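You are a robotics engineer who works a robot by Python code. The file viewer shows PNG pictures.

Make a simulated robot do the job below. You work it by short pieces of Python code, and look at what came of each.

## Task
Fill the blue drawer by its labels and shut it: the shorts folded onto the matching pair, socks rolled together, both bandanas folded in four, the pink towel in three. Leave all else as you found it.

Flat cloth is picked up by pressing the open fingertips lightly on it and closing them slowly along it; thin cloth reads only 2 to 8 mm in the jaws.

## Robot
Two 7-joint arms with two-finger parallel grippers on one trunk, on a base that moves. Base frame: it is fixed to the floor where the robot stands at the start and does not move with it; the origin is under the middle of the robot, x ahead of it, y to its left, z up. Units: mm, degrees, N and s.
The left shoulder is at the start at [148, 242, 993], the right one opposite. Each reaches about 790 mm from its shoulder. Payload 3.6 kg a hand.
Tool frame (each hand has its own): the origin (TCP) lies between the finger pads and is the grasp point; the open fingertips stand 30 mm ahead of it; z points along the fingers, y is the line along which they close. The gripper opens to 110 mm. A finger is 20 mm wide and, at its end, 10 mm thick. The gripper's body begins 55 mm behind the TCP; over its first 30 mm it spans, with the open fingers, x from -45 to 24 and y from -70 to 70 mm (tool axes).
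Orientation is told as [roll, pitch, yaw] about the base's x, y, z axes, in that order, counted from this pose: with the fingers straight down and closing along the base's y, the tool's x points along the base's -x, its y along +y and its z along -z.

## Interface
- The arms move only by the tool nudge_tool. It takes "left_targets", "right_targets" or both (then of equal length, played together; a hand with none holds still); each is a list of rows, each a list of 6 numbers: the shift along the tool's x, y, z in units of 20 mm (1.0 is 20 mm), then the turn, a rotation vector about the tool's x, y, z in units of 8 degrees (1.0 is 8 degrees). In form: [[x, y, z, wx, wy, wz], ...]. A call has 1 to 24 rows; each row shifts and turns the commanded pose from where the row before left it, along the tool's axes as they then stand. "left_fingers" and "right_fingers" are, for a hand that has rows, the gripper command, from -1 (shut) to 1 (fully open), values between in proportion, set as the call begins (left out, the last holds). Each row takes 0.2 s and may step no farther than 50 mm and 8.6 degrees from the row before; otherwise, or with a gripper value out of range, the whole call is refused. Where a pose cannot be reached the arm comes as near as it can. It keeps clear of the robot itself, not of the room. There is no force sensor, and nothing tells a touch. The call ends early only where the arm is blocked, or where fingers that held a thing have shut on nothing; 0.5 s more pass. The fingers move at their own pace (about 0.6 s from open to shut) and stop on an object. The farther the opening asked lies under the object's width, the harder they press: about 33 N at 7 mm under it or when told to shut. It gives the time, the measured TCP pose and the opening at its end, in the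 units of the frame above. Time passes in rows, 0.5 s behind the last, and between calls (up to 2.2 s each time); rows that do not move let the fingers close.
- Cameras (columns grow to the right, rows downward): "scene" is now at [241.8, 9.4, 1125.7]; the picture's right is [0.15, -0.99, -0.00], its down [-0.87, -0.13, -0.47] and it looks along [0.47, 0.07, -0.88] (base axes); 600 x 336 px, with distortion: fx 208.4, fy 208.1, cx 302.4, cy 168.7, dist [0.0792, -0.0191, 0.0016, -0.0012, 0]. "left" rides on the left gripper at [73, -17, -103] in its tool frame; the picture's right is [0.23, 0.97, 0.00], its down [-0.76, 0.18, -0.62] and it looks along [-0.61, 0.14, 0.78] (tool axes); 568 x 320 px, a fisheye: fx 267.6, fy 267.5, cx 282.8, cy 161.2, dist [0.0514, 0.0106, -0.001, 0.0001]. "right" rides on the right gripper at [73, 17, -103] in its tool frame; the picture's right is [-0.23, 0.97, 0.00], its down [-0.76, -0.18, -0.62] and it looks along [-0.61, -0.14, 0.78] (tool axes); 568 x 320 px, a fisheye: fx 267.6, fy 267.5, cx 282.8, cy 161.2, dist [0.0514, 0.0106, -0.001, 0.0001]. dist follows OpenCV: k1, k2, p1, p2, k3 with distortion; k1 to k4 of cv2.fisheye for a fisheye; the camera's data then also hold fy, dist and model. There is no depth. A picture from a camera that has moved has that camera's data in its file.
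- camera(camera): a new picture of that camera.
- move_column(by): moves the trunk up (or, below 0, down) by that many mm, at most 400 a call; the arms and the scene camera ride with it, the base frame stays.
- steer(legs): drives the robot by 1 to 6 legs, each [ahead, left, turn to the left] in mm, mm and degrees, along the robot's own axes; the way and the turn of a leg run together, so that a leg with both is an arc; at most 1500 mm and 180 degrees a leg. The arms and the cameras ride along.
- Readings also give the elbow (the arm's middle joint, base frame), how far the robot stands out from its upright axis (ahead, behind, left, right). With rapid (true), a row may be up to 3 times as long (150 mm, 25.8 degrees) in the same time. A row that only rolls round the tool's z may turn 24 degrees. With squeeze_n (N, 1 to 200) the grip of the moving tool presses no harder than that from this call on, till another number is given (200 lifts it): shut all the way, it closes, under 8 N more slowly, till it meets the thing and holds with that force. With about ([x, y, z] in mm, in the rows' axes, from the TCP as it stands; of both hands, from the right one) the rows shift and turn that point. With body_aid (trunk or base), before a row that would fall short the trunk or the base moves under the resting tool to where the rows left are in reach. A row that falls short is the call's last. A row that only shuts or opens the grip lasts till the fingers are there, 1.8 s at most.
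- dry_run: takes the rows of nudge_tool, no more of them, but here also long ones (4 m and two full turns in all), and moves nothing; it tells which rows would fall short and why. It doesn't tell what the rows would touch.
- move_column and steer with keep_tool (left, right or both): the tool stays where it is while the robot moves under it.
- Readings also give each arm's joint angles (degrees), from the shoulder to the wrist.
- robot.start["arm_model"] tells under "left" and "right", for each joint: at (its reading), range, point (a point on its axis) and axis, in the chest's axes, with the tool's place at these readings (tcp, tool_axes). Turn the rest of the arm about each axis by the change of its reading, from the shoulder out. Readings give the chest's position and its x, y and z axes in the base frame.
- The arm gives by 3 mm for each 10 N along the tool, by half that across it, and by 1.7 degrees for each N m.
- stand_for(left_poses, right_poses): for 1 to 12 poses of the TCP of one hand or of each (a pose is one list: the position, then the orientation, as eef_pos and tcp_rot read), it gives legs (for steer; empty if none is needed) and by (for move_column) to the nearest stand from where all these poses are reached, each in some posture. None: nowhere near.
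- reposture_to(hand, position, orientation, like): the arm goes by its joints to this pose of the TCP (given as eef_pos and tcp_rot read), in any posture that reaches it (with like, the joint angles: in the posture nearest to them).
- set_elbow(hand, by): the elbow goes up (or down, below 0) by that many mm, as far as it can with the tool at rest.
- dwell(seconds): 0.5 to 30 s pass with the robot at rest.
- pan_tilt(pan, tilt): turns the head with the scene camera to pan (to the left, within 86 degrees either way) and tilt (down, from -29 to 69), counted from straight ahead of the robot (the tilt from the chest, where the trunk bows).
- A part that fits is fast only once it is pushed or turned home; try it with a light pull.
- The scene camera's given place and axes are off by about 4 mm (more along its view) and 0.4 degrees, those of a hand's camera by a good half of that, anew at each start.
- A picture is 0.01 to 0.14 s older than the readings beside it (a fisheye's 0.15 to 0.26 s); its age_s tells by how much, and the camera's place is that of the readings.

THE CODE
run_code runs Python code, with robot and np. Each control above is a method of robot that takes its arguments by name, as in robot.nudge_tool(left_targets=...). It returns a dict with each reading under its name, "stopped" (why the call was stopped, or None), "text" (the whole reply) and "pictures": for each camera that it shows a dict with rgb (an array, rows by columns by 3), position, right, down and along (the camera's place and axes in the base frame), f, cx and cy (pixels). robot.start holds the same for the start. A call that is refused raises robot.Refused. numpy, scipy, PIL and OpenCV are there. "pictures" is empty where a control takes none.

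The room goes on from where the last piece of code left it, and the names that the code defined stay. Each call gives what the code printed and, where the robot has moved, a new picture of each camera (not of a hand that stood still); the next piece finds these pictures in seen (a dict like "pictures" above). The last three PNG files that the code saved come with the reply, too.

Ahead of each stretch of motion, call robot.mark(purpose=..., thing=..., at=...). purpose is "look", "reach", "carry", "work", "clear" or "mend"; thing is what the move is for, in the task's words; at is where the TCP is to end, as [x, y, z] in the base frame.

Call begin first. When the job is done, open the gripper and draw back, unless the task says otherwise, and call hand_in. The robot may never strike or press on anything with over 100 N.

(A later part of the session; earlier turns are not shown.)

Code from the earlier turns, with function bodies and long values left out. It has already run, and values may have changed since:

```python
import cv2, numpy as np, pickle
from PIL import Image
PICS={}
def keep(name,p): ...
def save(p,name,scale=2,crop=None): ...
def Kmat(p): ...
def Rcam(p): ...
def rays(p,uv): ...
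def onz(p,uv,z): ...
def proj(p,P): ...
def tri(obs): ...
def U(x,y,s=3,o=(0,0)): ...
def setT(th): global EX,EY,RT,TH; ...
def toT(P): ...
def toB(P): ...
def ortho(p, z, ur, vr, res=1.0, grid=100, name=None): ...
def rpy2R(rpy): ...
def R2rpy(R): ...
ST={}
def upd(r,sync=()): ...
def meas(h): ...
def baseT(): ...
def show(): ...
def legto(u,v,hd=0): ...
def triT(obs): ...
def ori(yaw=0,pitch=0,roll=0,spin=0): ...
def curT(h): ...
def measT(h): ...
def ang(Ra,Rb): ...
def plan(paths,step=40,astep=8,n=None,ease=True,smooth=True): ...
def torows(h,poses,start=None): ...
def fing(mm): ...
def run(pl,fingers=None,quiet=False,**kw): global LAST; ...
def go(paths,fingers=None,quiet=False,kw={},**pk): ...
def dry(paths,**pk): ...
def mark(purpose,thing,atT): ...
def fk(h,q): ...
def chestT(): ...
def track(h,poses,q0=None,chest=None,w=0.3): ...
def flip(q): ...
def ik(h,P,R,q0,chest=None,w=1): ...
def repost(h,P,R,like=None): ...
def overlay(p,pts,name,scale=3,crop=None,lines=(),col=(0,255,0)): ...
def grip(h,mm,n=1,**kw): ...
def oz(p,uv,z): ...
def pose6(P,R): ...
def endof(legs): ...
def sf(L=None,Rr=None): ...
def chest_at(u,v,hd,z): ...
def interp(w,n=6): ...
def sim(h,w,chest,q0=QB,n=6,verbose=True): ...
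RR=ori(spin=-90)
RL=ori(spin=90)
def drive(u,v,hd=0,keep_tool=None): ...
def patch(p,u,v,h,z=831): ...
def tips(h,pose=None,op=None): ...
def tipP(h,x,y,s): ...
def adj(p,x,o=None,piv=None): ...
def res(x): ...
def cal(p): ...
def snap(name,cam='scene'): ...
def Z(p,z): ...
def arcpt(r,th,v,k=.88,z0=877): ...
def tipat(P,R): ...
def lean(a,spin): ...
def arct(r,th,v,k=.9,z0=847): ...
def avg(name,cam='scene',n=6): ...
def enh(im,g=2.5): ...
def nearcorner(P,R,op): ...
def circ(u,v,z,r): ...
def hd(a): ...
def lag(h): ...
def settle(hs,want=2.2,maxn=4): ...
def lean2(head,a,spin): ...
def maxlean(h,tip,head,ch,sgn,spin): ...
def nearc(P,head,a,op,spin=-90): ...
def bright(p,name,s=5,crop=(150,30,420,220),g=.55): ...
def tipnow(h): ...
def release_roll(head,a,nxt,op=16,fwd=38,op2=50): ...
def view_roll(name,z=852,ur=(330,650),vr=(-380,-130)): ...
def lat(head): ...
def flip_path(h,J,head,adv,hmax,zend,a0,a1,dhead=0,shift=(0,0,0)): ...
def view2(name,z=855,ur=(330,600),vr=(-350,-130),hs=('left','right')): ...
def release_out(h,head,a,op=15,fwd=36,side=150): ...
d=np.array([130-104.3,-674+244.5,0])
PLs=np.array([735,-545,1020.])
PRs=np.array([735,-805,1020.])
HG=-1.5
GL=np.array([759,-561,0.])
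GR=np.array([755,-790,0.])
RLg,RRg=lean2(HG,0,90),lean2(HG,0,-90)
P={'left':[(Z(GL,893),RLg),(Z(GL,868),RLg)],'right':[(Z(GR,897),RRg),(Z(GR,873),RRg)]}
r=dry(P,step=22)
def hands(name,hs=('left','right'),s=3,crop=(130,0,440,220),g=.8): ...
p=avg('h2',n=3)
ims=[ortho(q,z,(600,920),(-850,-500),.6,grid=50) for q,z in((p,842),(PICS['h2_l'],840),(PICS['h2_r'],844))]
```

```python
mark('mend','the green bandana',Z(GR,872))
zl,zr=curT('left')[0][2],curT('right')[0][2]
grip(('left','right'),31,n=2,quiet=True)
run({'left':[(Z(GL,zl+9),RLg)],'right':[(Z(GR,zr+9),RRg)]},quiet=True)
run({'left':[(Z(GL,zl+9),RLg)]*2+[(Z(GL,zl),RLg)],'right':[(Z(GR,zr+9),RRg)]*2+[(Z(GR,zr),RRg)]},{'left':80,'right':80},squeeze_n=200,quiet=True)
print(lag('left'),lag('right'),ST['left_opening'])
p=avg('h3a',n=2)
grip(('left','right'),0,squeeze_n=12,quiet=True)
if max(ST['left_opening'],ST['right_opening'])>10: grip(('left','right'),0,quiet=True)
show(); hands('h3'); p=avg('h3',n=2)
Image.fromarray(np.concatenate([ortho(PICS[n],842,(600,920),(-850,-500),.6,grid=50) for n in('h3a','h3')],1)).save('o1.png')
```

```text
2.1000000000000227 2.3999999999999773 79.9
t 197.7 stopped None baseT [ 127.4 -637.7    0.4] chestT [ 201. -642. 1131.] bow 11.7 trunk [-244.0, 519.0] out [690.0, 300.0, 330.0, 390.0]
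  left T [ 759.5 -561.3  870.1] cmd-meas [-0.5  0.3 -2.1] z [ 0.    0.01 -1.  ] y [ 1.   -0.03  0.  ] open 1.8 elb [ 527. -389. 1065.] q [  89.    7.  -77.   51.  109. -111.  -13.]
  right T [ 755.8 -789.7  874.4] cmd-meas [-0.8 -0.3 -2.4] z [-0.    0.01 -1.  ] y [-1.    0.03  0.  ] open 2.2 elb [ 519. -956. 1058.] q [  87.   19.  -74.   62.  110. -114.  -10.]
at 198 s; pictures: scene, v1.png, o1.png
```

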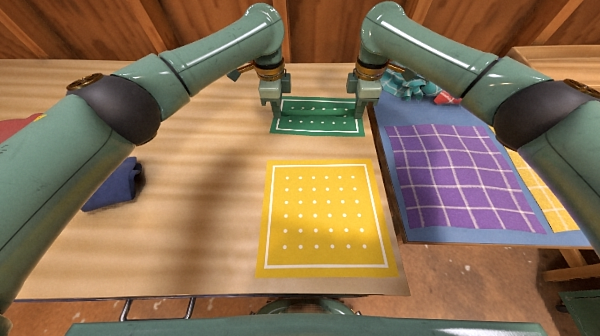

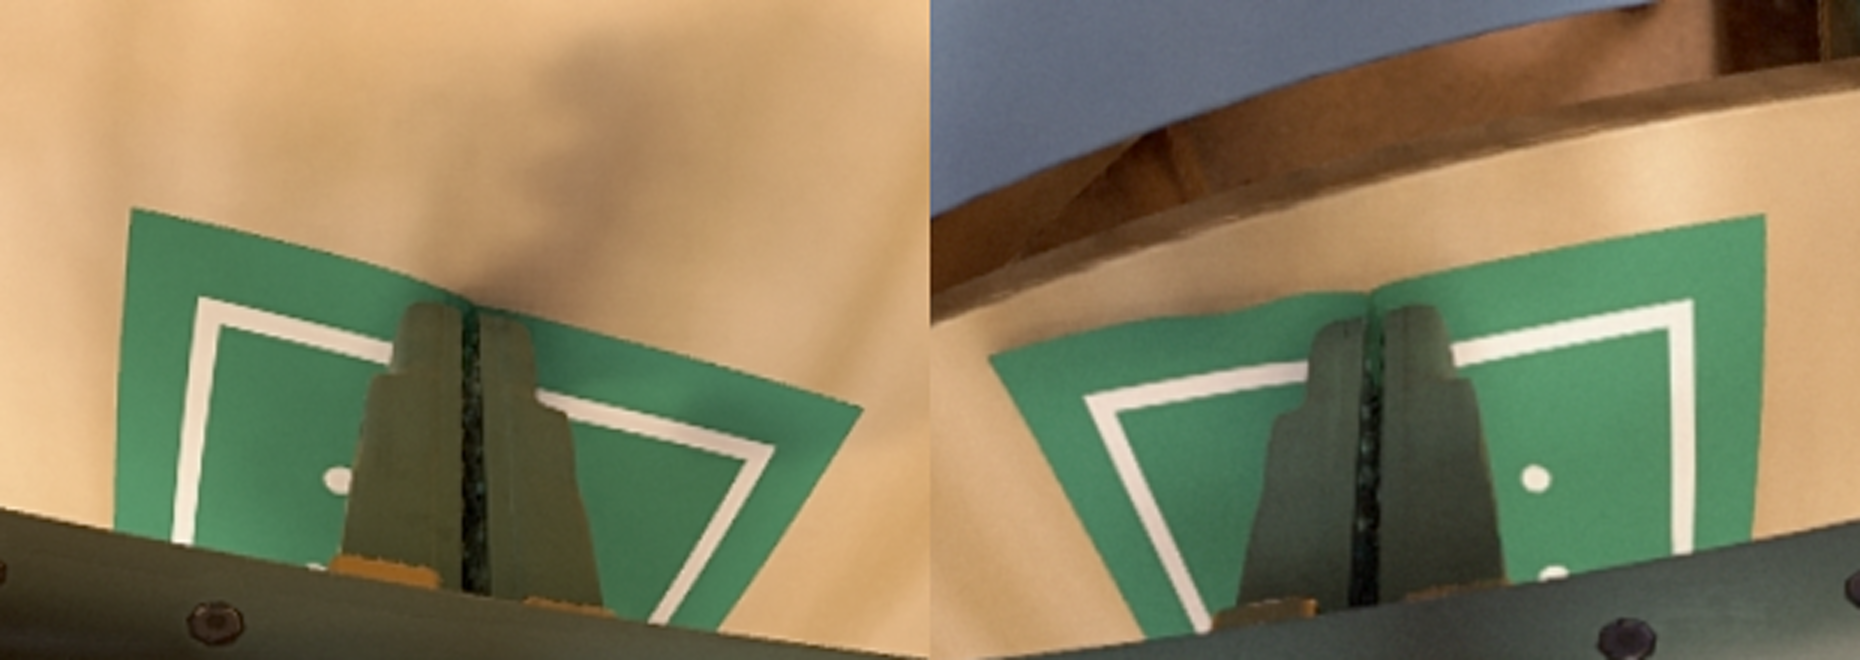

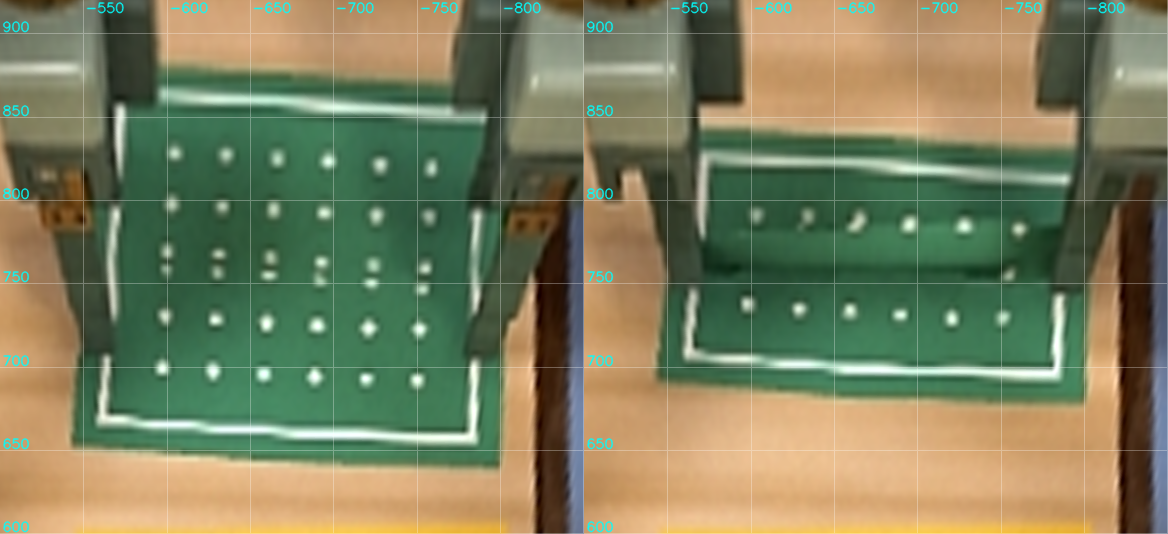

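```python
mark('work','the green bandana',(720,-790,1000))
P={'left':[(Z(GL,930),RLg),((700,-560,1005),RLg)],'right':[(Z(GR,934),RRg),((696,-791,1009),RRg)]}
go(P,{'left':0,'right':0},step=25,kw={'squeeze_n':30})
hands('h4'); p=avg('h4',n=3); save(p,'v2.png',6,(230,60,410,190))
```

```text
t 199.9 stopped None baseT [ 127.5 -637.7    0.4] chestT [ 203. -641. 1131.] bow 11.7 trunk [-244.0, 519.0] out [630.0, 300.0, 380.0, 440.0]
  left T [ 701.5 -559.9 1003.7] cmd-meas [-1.5 -0.1  1.3] z [-0.01  0.   -1.  ] y [ 1.   -0.02 -0.01] open 1.8 elb [ 526. -336. 1144.] q [ 104.   17.  -81.   75.  134. -125.   10.]
  right T [ 697.2 -790.9 1007.3] cmd-meas [-1.2 -0.1  1.7] z [-0.  0. -1.] y [-1.    0.03  0.  ] open 2.2 elb [  511. -1005.  1138.] q [ 103.   28.  -78.   83.  135. -128.   12.]
at 201 s; pictures: scene, right, left, v1.png, v2.png
```

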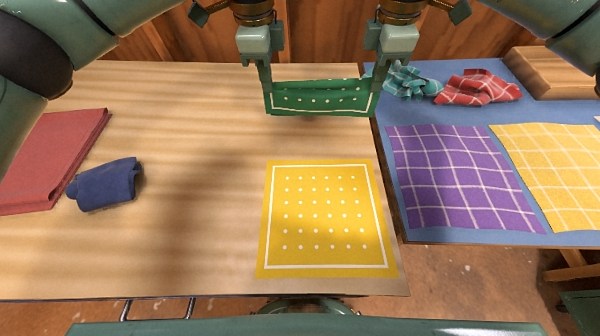

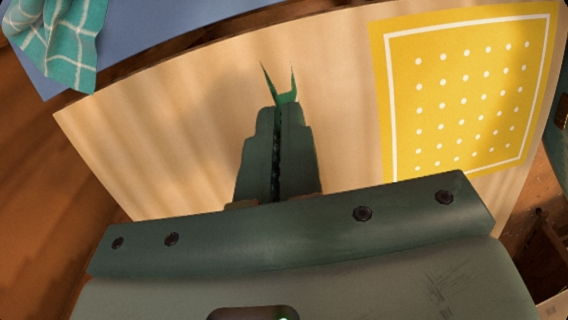

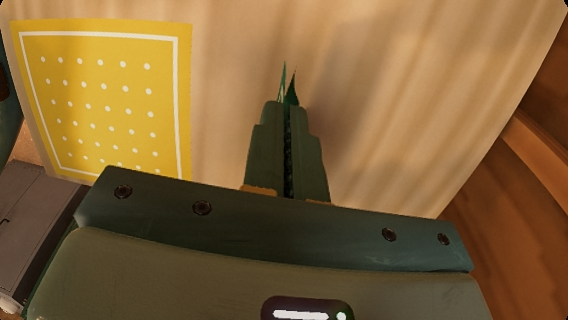

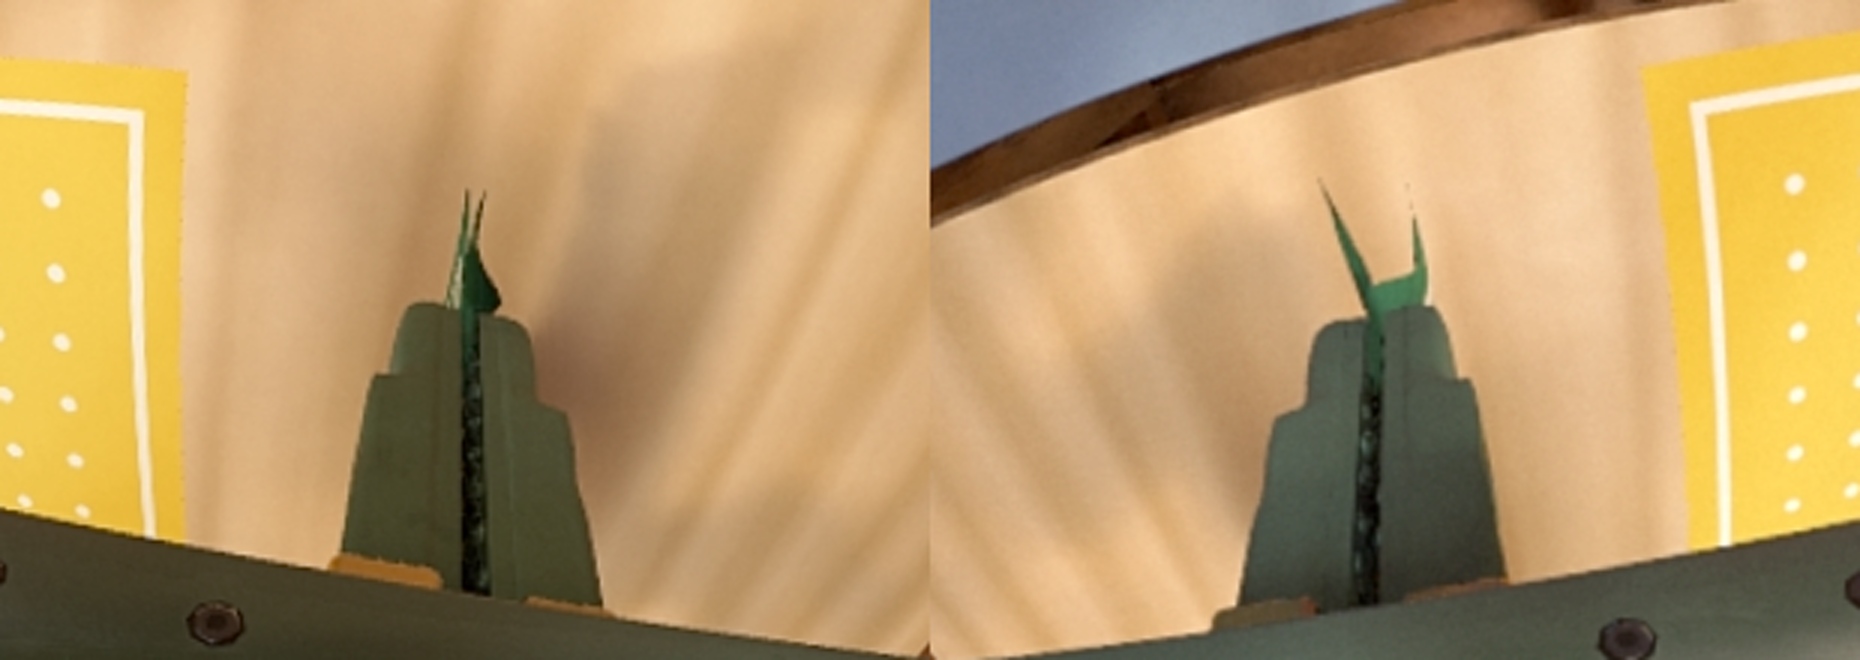

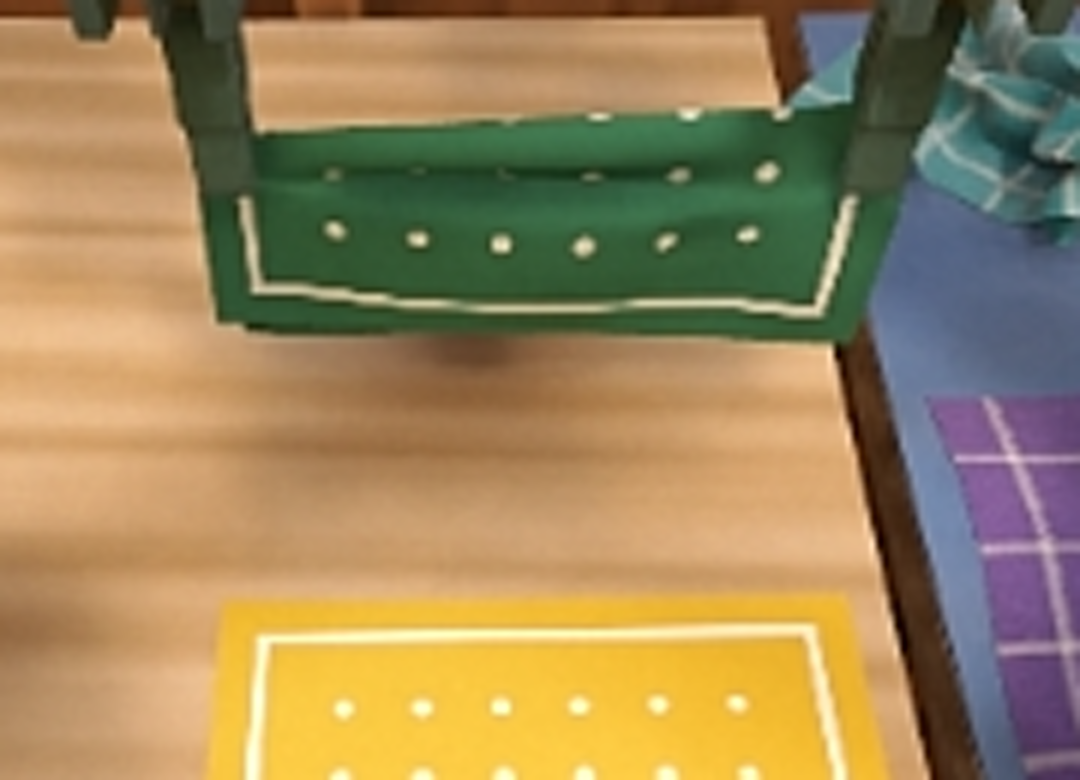

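```python
def both(W,vl,vr,dz=4,head=0):
    return {'left':[tipat((u,vl,z),lean2(head,a,90)) for u,z,a in W],'right':[tipat((u,vr,z+dz),lean2(head,a,-90)) for u,z,a in W]}
W=[(745,945,-8),(735,905,-18),(700,868,-38),(658,853,-52)]
P=both(W,-560,-790)
r=dry(P,step=22)
if 'every row' in r['text']:
    mark('work','the green bandana',P['right'][-1][0]); go(P,step=22,quiet=True)
    mark('clear','the green bandana',(570,-800,930))
    run(both([(658,855,-52),(640,857,-52),(620,861,-52),(600,870,-52)],-560,-790),{'left':14,'right':14},squeeze_n=200,quiet=True)
    go({'left':[tipat((590,-530,915),lean2(0,-25,90))],'right':[tipat((590,-820,919),lean2(0,-25,-90))]})
p=avg('h5',n=3); Image.fromarray(enh(ortho(p,843,(560,820),(-850,-500),.3,grid=50),1.6)).save('o1.png'); hands('h5')
```

```text
rows 11 every row is in reach
t 205.8 stopped None baseT [ 127.4 -637.7    0.4] chestT [ 203. -641. 1131.] bow 11.7 trunk [-244.0, 519.0] out [480.0, 300.0, 460.0, 520.0]
  left T [ 578.5 -529.7  941.8] cmd-meas [-1.1 -0.3  0.4] z [ 0.42  0.   -0.91] y [ 0.91 -0.    0.42] open 14.0 elb [ 484. -247. 1054.] q [  85.   34.  -75.  130.  104. -130.   44.]
  right T [ 578.6 -820.3  945.1] cmd-meas [-1.2  0.3  1.1] z [ 0.42 -0.   -0.91] y [-0.91 -0.   -0.42] open 14.0 elb [  439. -1095.  1051.] q [  80.   48.  -68.  135.  102. -125.   32.]
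at 206 s; pictures: scene, right, left, o1.png, v1.png
```

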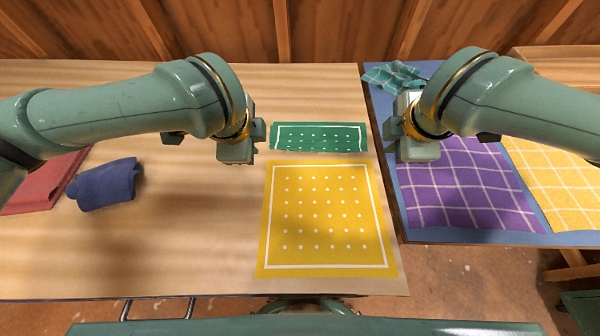

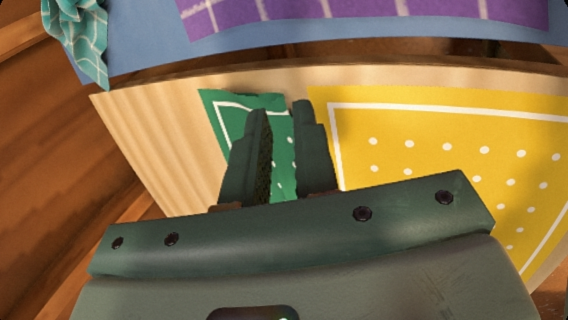

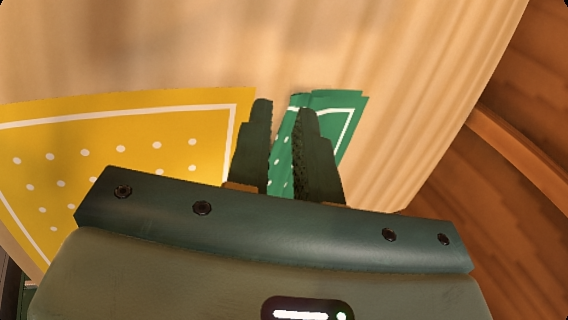

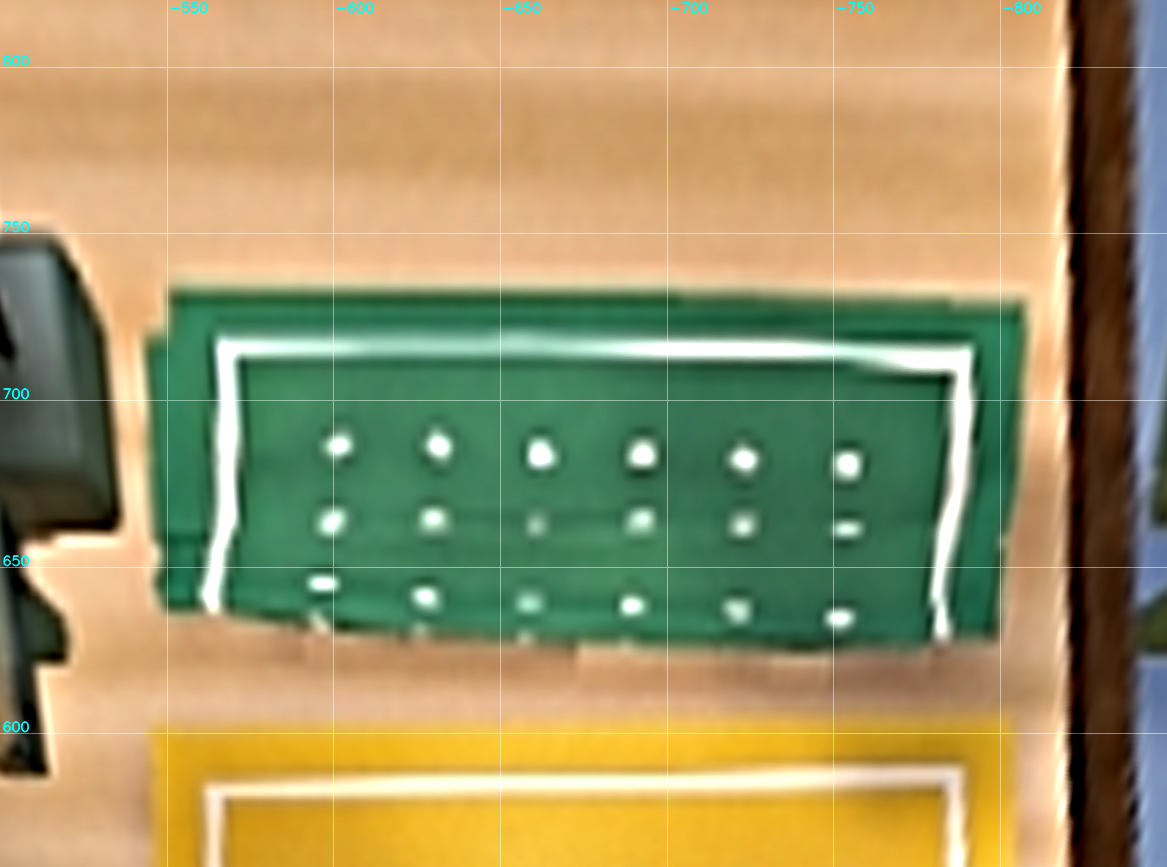

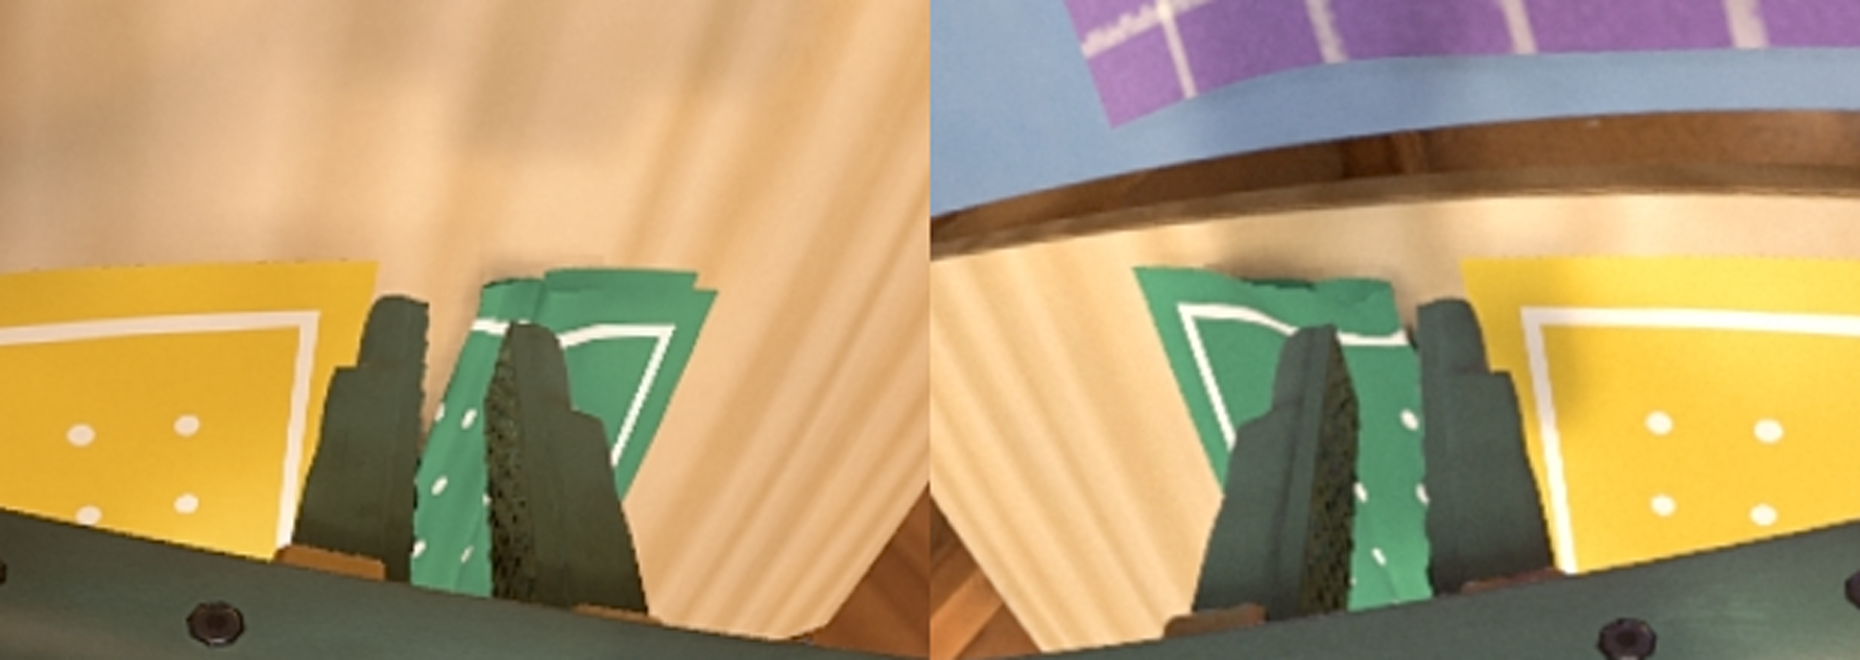

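```python
GL=np.array([672,-596,0.]); GR=np.array([667,-752,0.])
P={'left':[(Z(GL,895),RL),(Z(GL,869.5),RL)],'right':[(Z(GR,899),RR),(Z(GR,873.5),RR)]}
r=dry(P,step=28)
if 'every row' in r['text']:
    mark('mend','the green bandana',Z(GR,874))
    go(P,{'left':52,'right':52},step=28,quiet=True); settle(('left','right'))
    grip(('left','right'),80,n=2,quiet=True,squeeze_n=200); print(ST['left_opening'],ST['right_opening'])
    go({'left':[(Z(GL,905),RL),((660,-540,950),RL)],'right':[(Z(GR,909),RR),((660,-810,954),RR)]})
p=avg('h6',n=3); Image.fromarray(enh(ortho(p,843,(560,820),(-850,-500),.3,grid=50),1.6)).save('o1.png'); hands('h6')
```

```text
rows 7 every row is in reach
lag {'left': 0.8, 'right': 1.1} z {'left': np.float64(870.3), 'right': np.float64(874.6)}
lag {'left': 3.7, 'right': 4.0} z {'left': np.float64(870.2), 'right': np.float64(874.5)}
lag {'left': 2.2, 'right': 2.2} z {'left': np.float64(870.2), 'right': np.float64(874.5)}
79.6 79.9
t 210.5 stopped None baseT [ 127.4 -637.7    0.4] chestT [ 203. -641. 1131.] bow 11.7 trunk [-244.0, 519.0] out [590.0, 300.0, 410.0, 470.0]
  left T [ 660.8 -540.   948.9] cmd-meas [-0.8 -0.   1.1] z [-0.01 -0.   -1.  ] y [ 1.    0.   -0.01] open 79.9 elb [ 513. -300. 1073.] q [  89.   23.  -70.   91.  127. -132.   23.]
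  right T [ 660.6 -810.   953. ] cmd-meas [-0.6  0.   1. ] z [-0. -0. -1.] y [-1. -0.  0.] open 79.9 elb [  492. -1037.  1080.] q [  90.   35.  -70.   96.  129. -130.   16.]
at 210 s; pictures: scene, right, left, o1.png, v1.png
```

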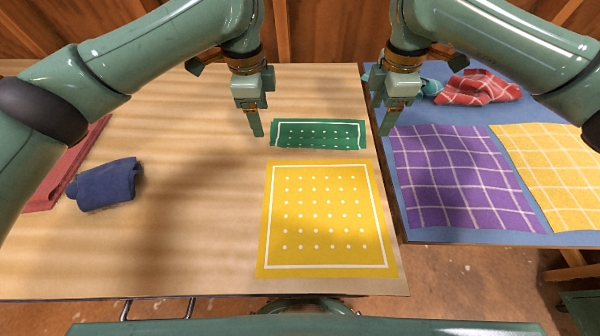

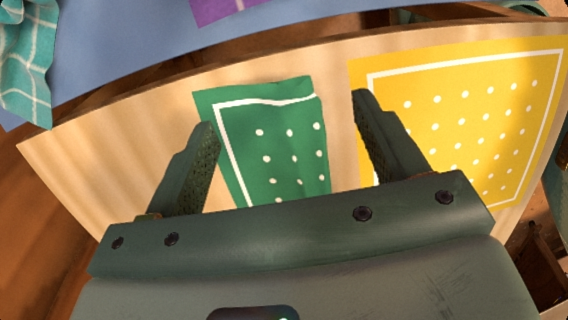

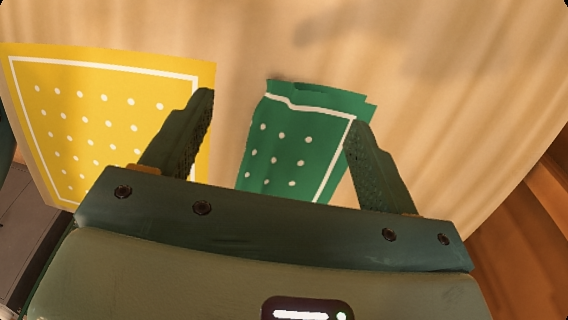

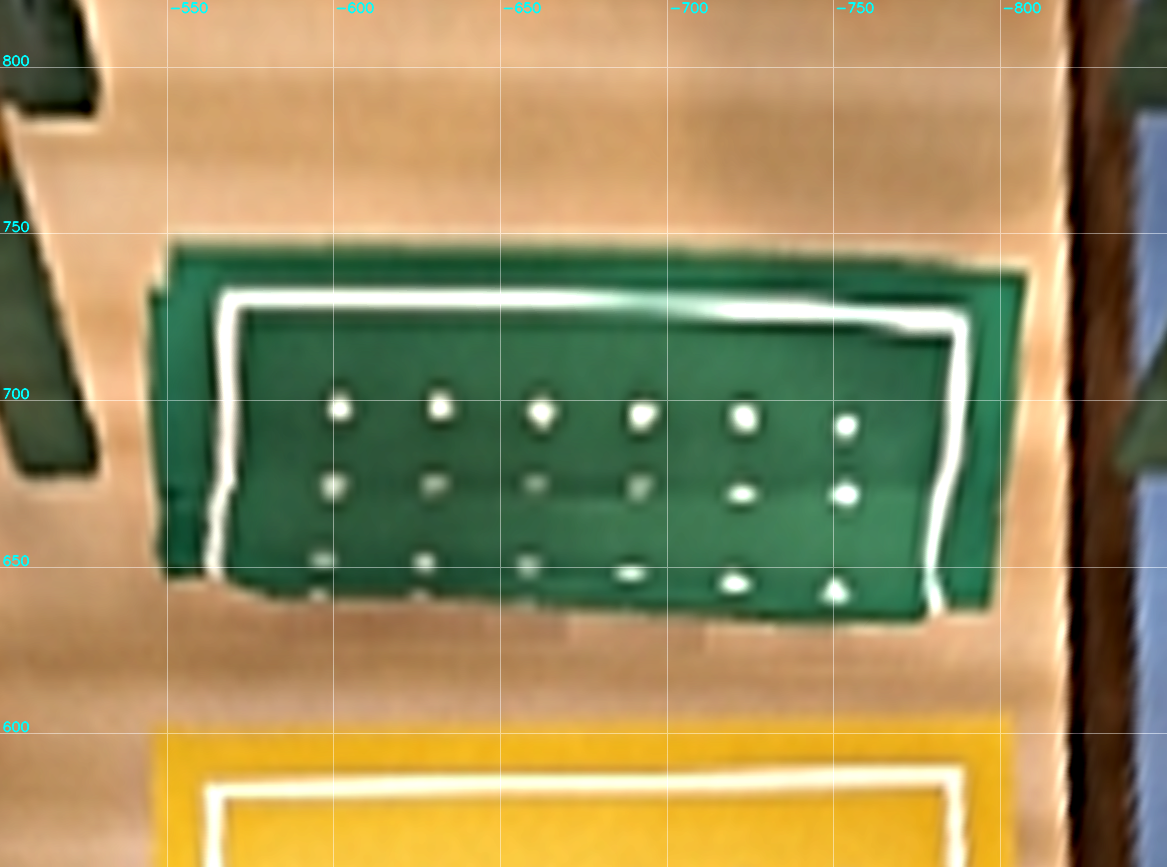

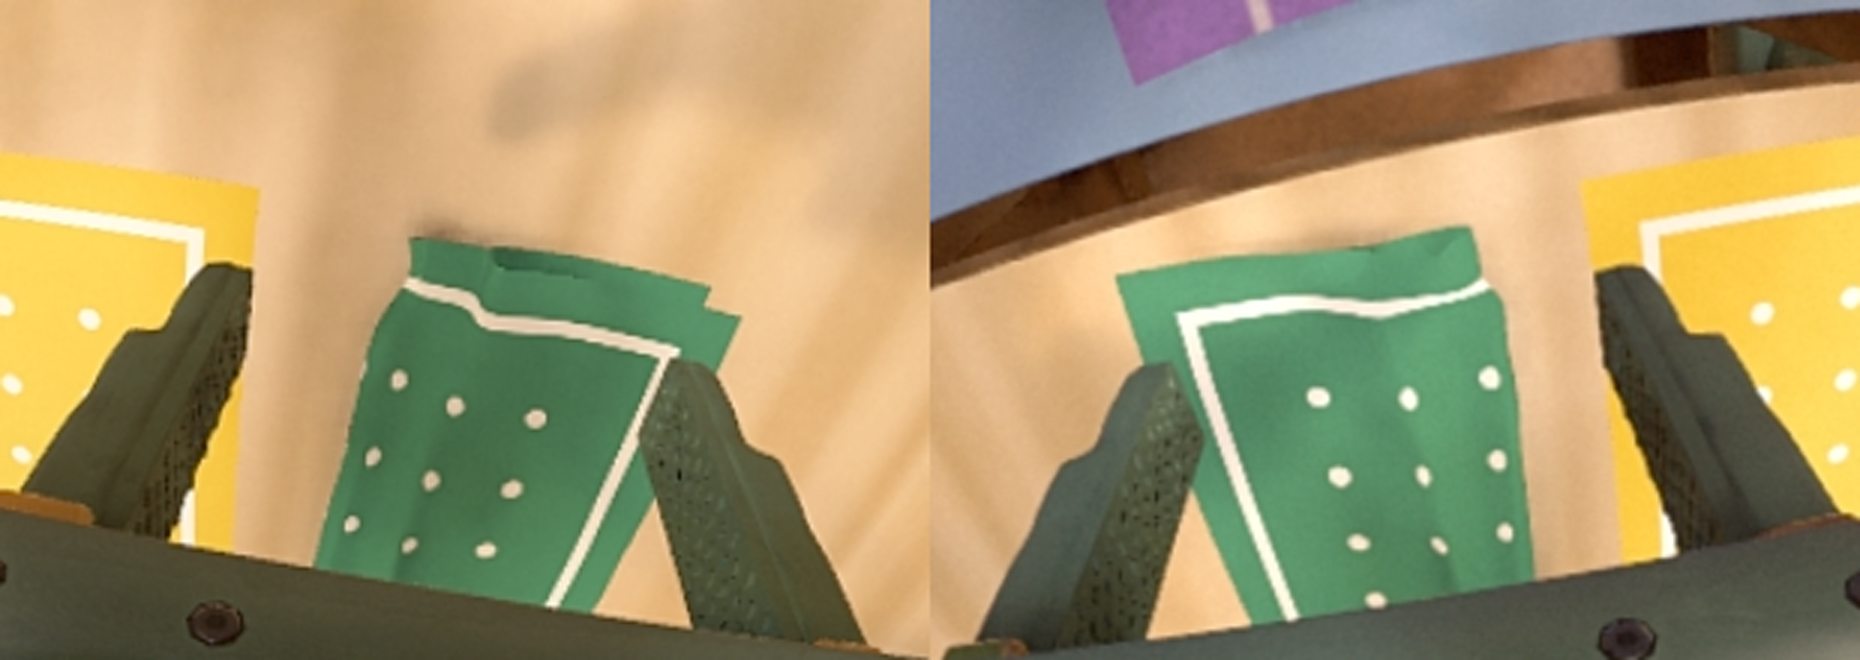

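```python
def dots(p,roi,zs=843):
    im=p['rgb'].astype(np.float32); g=im.min(2); bg=cv2.medianBlur(p['rgb'].min(2),9).astype(np.float32)
    m=((g-bg)>25).astype(np.uint8); n,lb,st,c=cv2.connectedComponentsWithStats(m); out=[]
    for i in range(1,n):
        if st[i,4]<=60 and max(st[i,2],st[i,3])<=10:
            ys,xs=np.nonzero(lb==i); w=(g-bg)[ys,xs]; uv=(np.average(xs,weights=w),np.average(ys,weights=w)); P=oz(p,[uv],zs)[0]
            if roi[0]<P[0]<roi[1] and roi[2]<P[1]<roi[3]: out.append((uv,P))
    return out
roi=(625,715,-770,-585)
DS=dots(PICS['h6'],roi); 
for hn_ in('h6_l','h6_r'):
    for uv,P in dots(PICS[hn_],roi):
        best=min(((triT([(PICS[hn_],uv),(PICS['h6'],s)]),np.linalg.norm(P-Q)) for s,Q in DS if np.linalg.norm(P-Q)<22),key=lambda a:a[1],default=None)
        print(hn_,P,best)
l=avg('h6_l','left',6); r=avg('h6_r','right',6)
def zoom(p,crop,s,g=2.5):
    im=cv2.resize(p['rgb'][crop[1]:crop[3],crop[0]:crop[2]],None,fx=s,fy=s,interpolation=cv2.INTER_CUBIC).astype(np.float32)
    m=np.median(im.reshape(-1,3),0); return np.clip(m+(im-m)*g,0,255).astype(np.uint8)
Image.fromarray(np.concatenate([zoom(l,(235,70,385,200),6),zoom(r,(185,65,335,195),6)],1)).save('v1.png')
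```

```text
h6_l [ 642. -591.  843.] ((array([ 642.6, -593.6,  840.5]), [1.2, 1.2]), np.float64(3.6124783736377073))
h6_l [ 653.  -593.5  843. ] ((array([ 653.6, -596.1,  839.8]), [0.7, 0.7]), np.float64(3.6400549446402217))
h6_l [ 641.6 -594.3  843. ] ((array([ 641.7, -594.5,  842.9]), [0.1, 0.1]), np.float64(0.31622776601690983))
h6_l [ 671.6 -598.7  843. ] ((array([ 672.4, -599.6,  843.6]), [1.3, 1.3]), np.float64(3.0016662039607467))
h6_l [ 697.2 -597.3  843. ] ((array([ 699.2, -600.7,  839.8]), [1.6, 1.6]), np.float64(4.570557952810567))
h6_l [ 650.2 -623.8  843. ] ((array([ 651.1, -626.4,  841.3]), [1.3, 1.3]), np.float64(3.613862199918525))
h6_l [ 670.6 -628.9  843. ] ((array([ 671.5, -629.2,  844.6]), [1.6, 1.6]), np.float64(4.2720018726588))
h6_l [ 697.4 -626.3  843. ] ((array([ 699.9, -631.2,  838.9]), [1.8, 1.8]), np.float64(5.968249324550796))
h6_l [ 638.2 -652.   843. ] ((array([ 641.6, -654.7,  846.6]), [5.5, 5.5]), np.float64(13.5532283976918))
h6_l [ 647.7 -654.3  843. ] ((array([ 648.9, -657.2,  842. ]), [1.9, 1.9]), np.float64(4.716990566028302))
h6_l [ 669.2 -659.1  843. ] ((array([ 670.7, -659.7,  845.3]), [2.6, 2.6]), np.float64(6.640783086353561))
h6_l [ 696.1 -655.2  843. ] ((array([ 698.8, -661.5,  838.1]), [1.9, 1.9]), np.float64(7.0178344238090995))
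h6_l [ 635.2 -677.3  843. ] ((array([ 639.6, -684.4,  844.1]), [7.3, 7.3]), np.float64(17.624131184259898))
h6_r [ 641.1 -752.3  843. ] ((array([ 641.7, -751.4,  842.8]), [1.0, 1.0]), np.float64(2.0518284528683037))
h6_r [ 694.4 -757.6  843. ] ((array([ 695.7, -754.7,  838.4]), [0.2, 0.2]), np.float64(4.939635614091438))
h6_r [ 667.1 -750.5  843. ] ((array([ 667.2, -752.7,  847.4]), [0.7, 0.7]), np.float64(5.4918120870984115))
h6_r [ 643.5 -720.4  843. ] ((array([ 643.9, -720.6,  844. ]), [0.6, 0.6]), np.float64(1.7999999999999545))
h6_r [ 696.1 -725.7  843. ] ((array([ 696.9, -723.7,  840.6]), [0.2, 0.2]), np.float64(2.773084924772429))
h6_r [ 668.7 -719.5  843. ] ((array([ 668.5, -722. ,  846.5]), [0.3, 0.3]), np.float64(4.384062043356546))
h6_r [ 645.2 -687.8  843. ] ((array([ 645.7, -689.3,  845.3]), [0.7, 0.7]), np.float64(3.3105890714494084))
h6_r [ 697.5 -695.   843. ] ((array([ 698. , -693. ,  840.5]), [0.2, 0.2]), np.float64(3.114482300479469))
h6_r [ 669.4 -687.1  843. ] ((array([ 669.2, -691.2,  848. ]), [0.5, 0.5]), np.float64(6.506919393999009))
h6_r [ 635.8 -663.1  843. ] ((array([ 639.9, -661.2,  847.4]), [6.1, 6.1]), np.float64(15.178932768808329))
h6_r [ 698.6 -664.4  843. ] ((array([ 699. , -662.3,  840.7]), [0.2, 0.2]), np.float64(2.9732137494636506))
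at 210 s; pictures: v1.png
```

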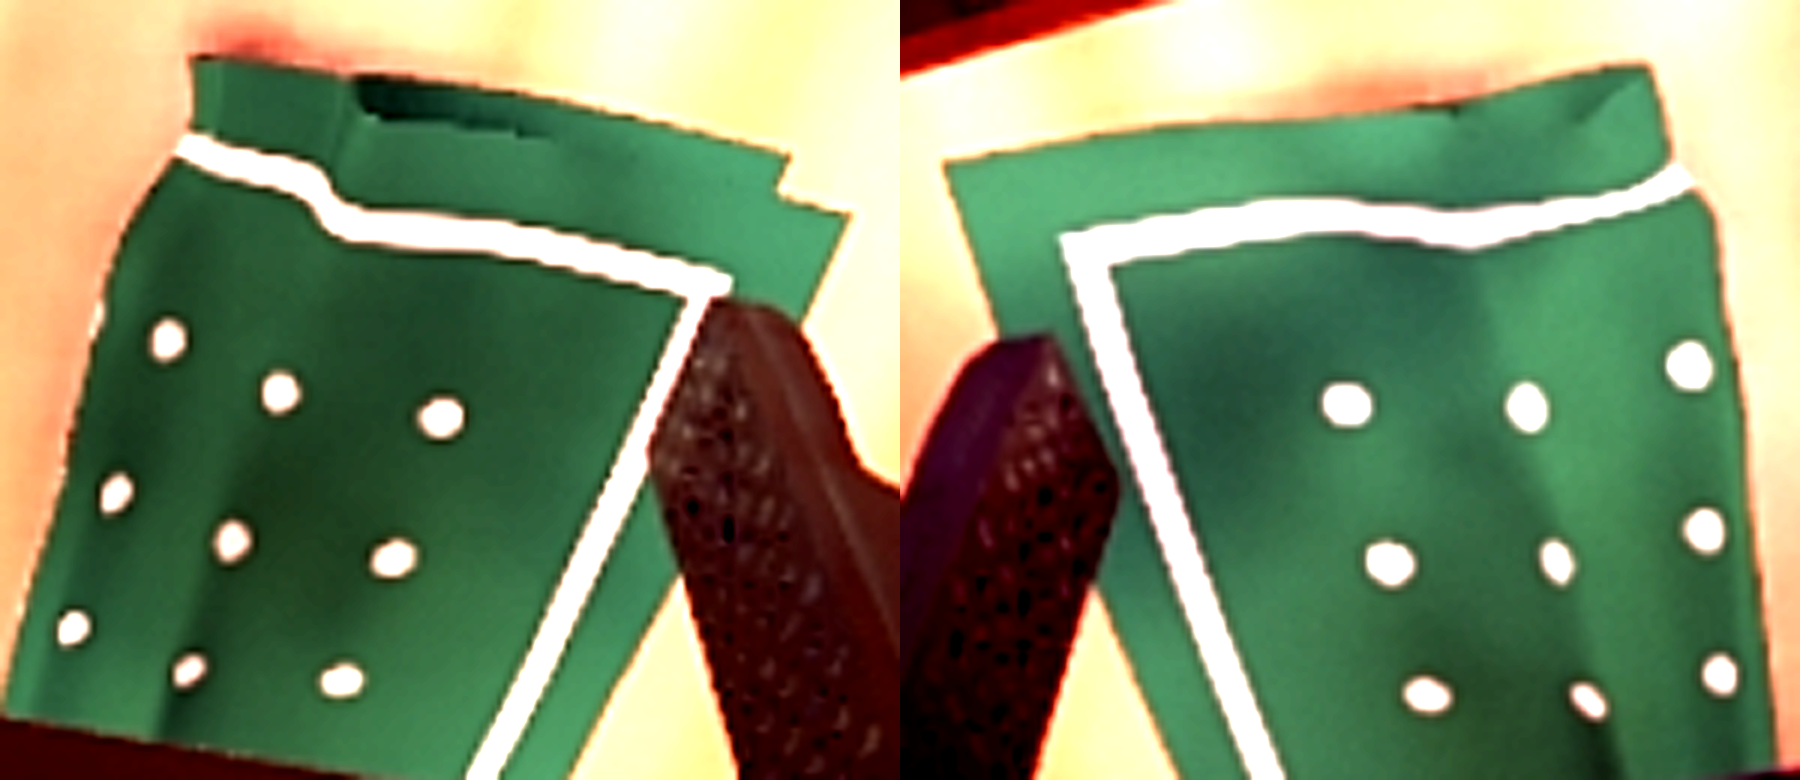

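```python
mark('reach','the yellow bandana',(362,-790,930))
drive(66,-665,0)
P={'left':[((430,-556,935),lean2(0,-2,90)),((362,-562,915),lean2(0,-2,90))],'right':[((430,-798,939),lean2(0,-2,-90)),((365,-792,919),lean2(0,-2,-90))]}
r=dry(P)
if 'every row' in r['text']: go(P,{'left':34,'right':34})
p=avg('i1',n=2); l=snap('i1_l','left'); r=snap('i1_r','right')
ims=[ortho(q,z,(310,640),(-850,-500),.6,grid=50) for q,z in((p,842),(l,840),(r,845))]
Image.fromarray(np.concatenate(ims,1)).save('o1.png')
```

```text
t 211.8 stopped None baseT [  66.8 -665.1    0. ] chestT [ 141. -669. 1131.] bow 11.7 trunk [-244.0, 519.0] out [590.0, 300.0, 410.0, 470.0]
  left T [ 600.3 -571.2  949.3] cmd-meas [0. 0. 0.] z [-0.01  0.   -1.  ] y [ 1.   -0.   -0.01] open 79.9 elb [ 454. -331. 1073.] q [  89.   23.  -70.   91.  127. -132.   23.]
  right T [ 598.5 -841.2  953. ] cmd-meas [0. 0. 0.] z [-0.  0. -1.] y [-1.    0.01  0.  ] open 79.9 elb [  428. -1065.  1080.] q [  90.   34.  -70.   96.  129. -131.   16.]
rows 8 left hand would fall short: row 8 (row 8: joint 4 at its end (1 is at the shoulder); short by 7.0 mm and 0.0 degrees; the last pose is in reach with the trunk moved by 50.0 mm; with body_aid the robot looks for a place from which the rows are in reach)
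right hand would fall short: row 8 (row 8: joint 4 at its end (1 is at the shoulder); short by 13.0 mm and 0.0 degrees; the last pose is in reach with the trunk moved by 50.0 mm; with body_aid the robot looks for a place from which the rows are in reach)
at 212 s; pictures: scene, right, left, o1.png
```

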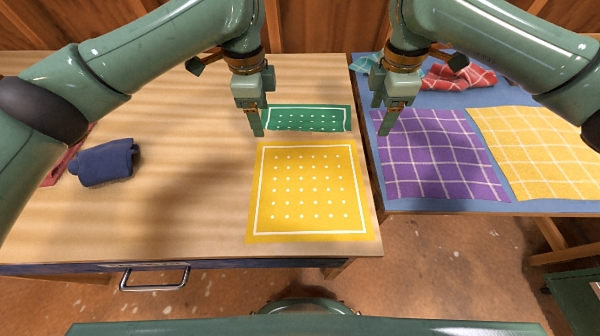

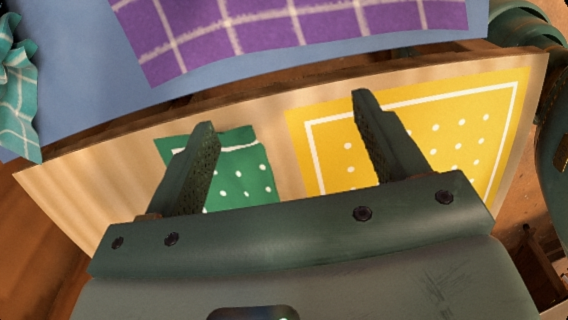

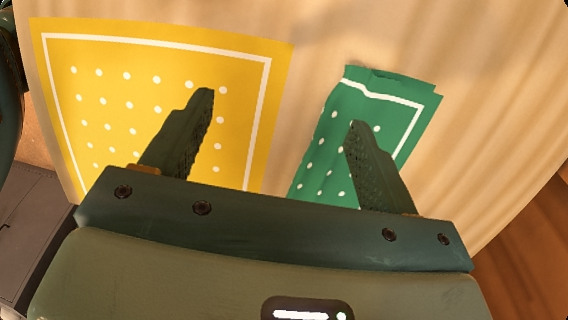

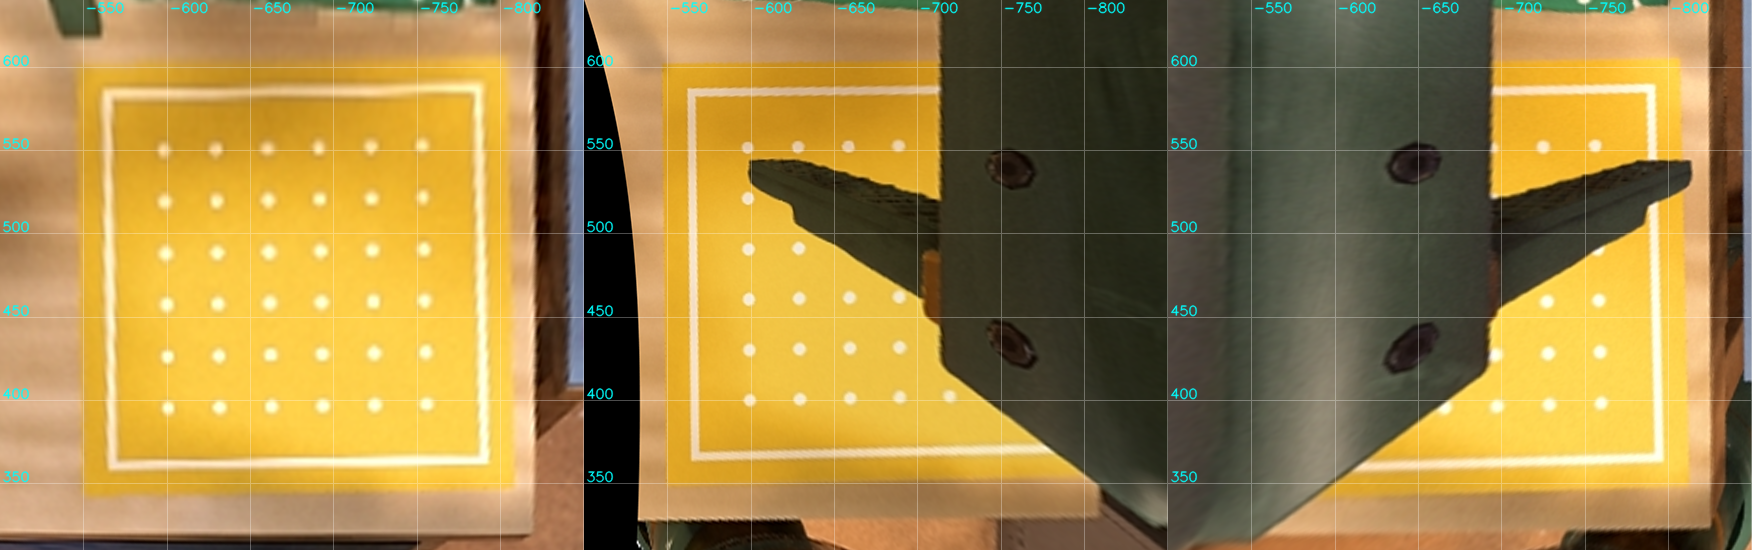

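```python
upd(robot.move_column(by=50),('left','right'))
NL=np.array([343,-565,0.]); NR=np.array([346,-795,0.]); OP=34
P={'left':[nearc(Z(NL,905)+[30,0,0],0,-2,OP,90),nearc(Z(NL,865),0,-2,OP,90),nearc(Z(NL,839),0,-2,OP,90)],'right':[nearc(Z(NR,909)+[30,0,0],0,-2,OP,-90),nearc(Z(NR,869),0,-2,OP,-90),nearc(Z(NR,843),0,-2,OP,-90)]}
r=dry(P,step=35)
def settle(hs,want=2.4,maxn=4):
    for i in range(maxn):
        d={}
        for h in hs:
            g=lag(h); d[h]=0 if 1.6<=g<=3.8 else (g-want if g>0.9 else -2.5)
        print('lag',{h:round(lag(h),1) for h in hs},'z',{h:float(round(measT(h)[0][2],1)) for h in hs})
        if not any(d.values()): return
        run({h:[(curT(h)[0]+[0,0,d[h]],curT(h)[1])] for h in hs},quiet=True)
if 'every row' in r['text']:
    mark('reach','the yellow bandana',P['right'][-1][0])
    go(P,{'left':OP,'right':OP},step=35,quiet=True); settle(('left','right')); show()
hands('i2')
```

```text
rows 10 every row is in reach
lag {'left': 1.8, 'right': 0.2} z {'left': 871.4, 'right': 873.8}
lag {'left': 2.3, 'right': 2.5} z {'left': 871.9, 'right': 873.6}
t 215.9 stopped None baseT [  66.8 -665.1    0. ] chestT [ 123. -669. 1182.] bow 8.8 trunk [-294.0, 469.0] out [410.0, 300.0, 450.0, 470.0]
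  left T [ 357.9 -566.4  871.9] cmd-meas [ 1.   1.4 -2.3] z [ 0.03 -0.   -1.  ] y [1.   0.   0.03] open 34.2 elb [ 412. -286. 1103.] q [  85.   32. -104.  137.   96. -102.   50.]
  right T [ 361.2 -794.2  873.6] cmd-meas [ 0.8 -0.8 -2.5] z [ 0.03 -0.   -1.  ] y [-1.    0.01 -0.03] open 33.5 elb [  394. -1078.  1100.] q [  83.   37. -103.  138.   95. -104.   46.]
at 216 s; pictures: scene, right, left, v1.png
```

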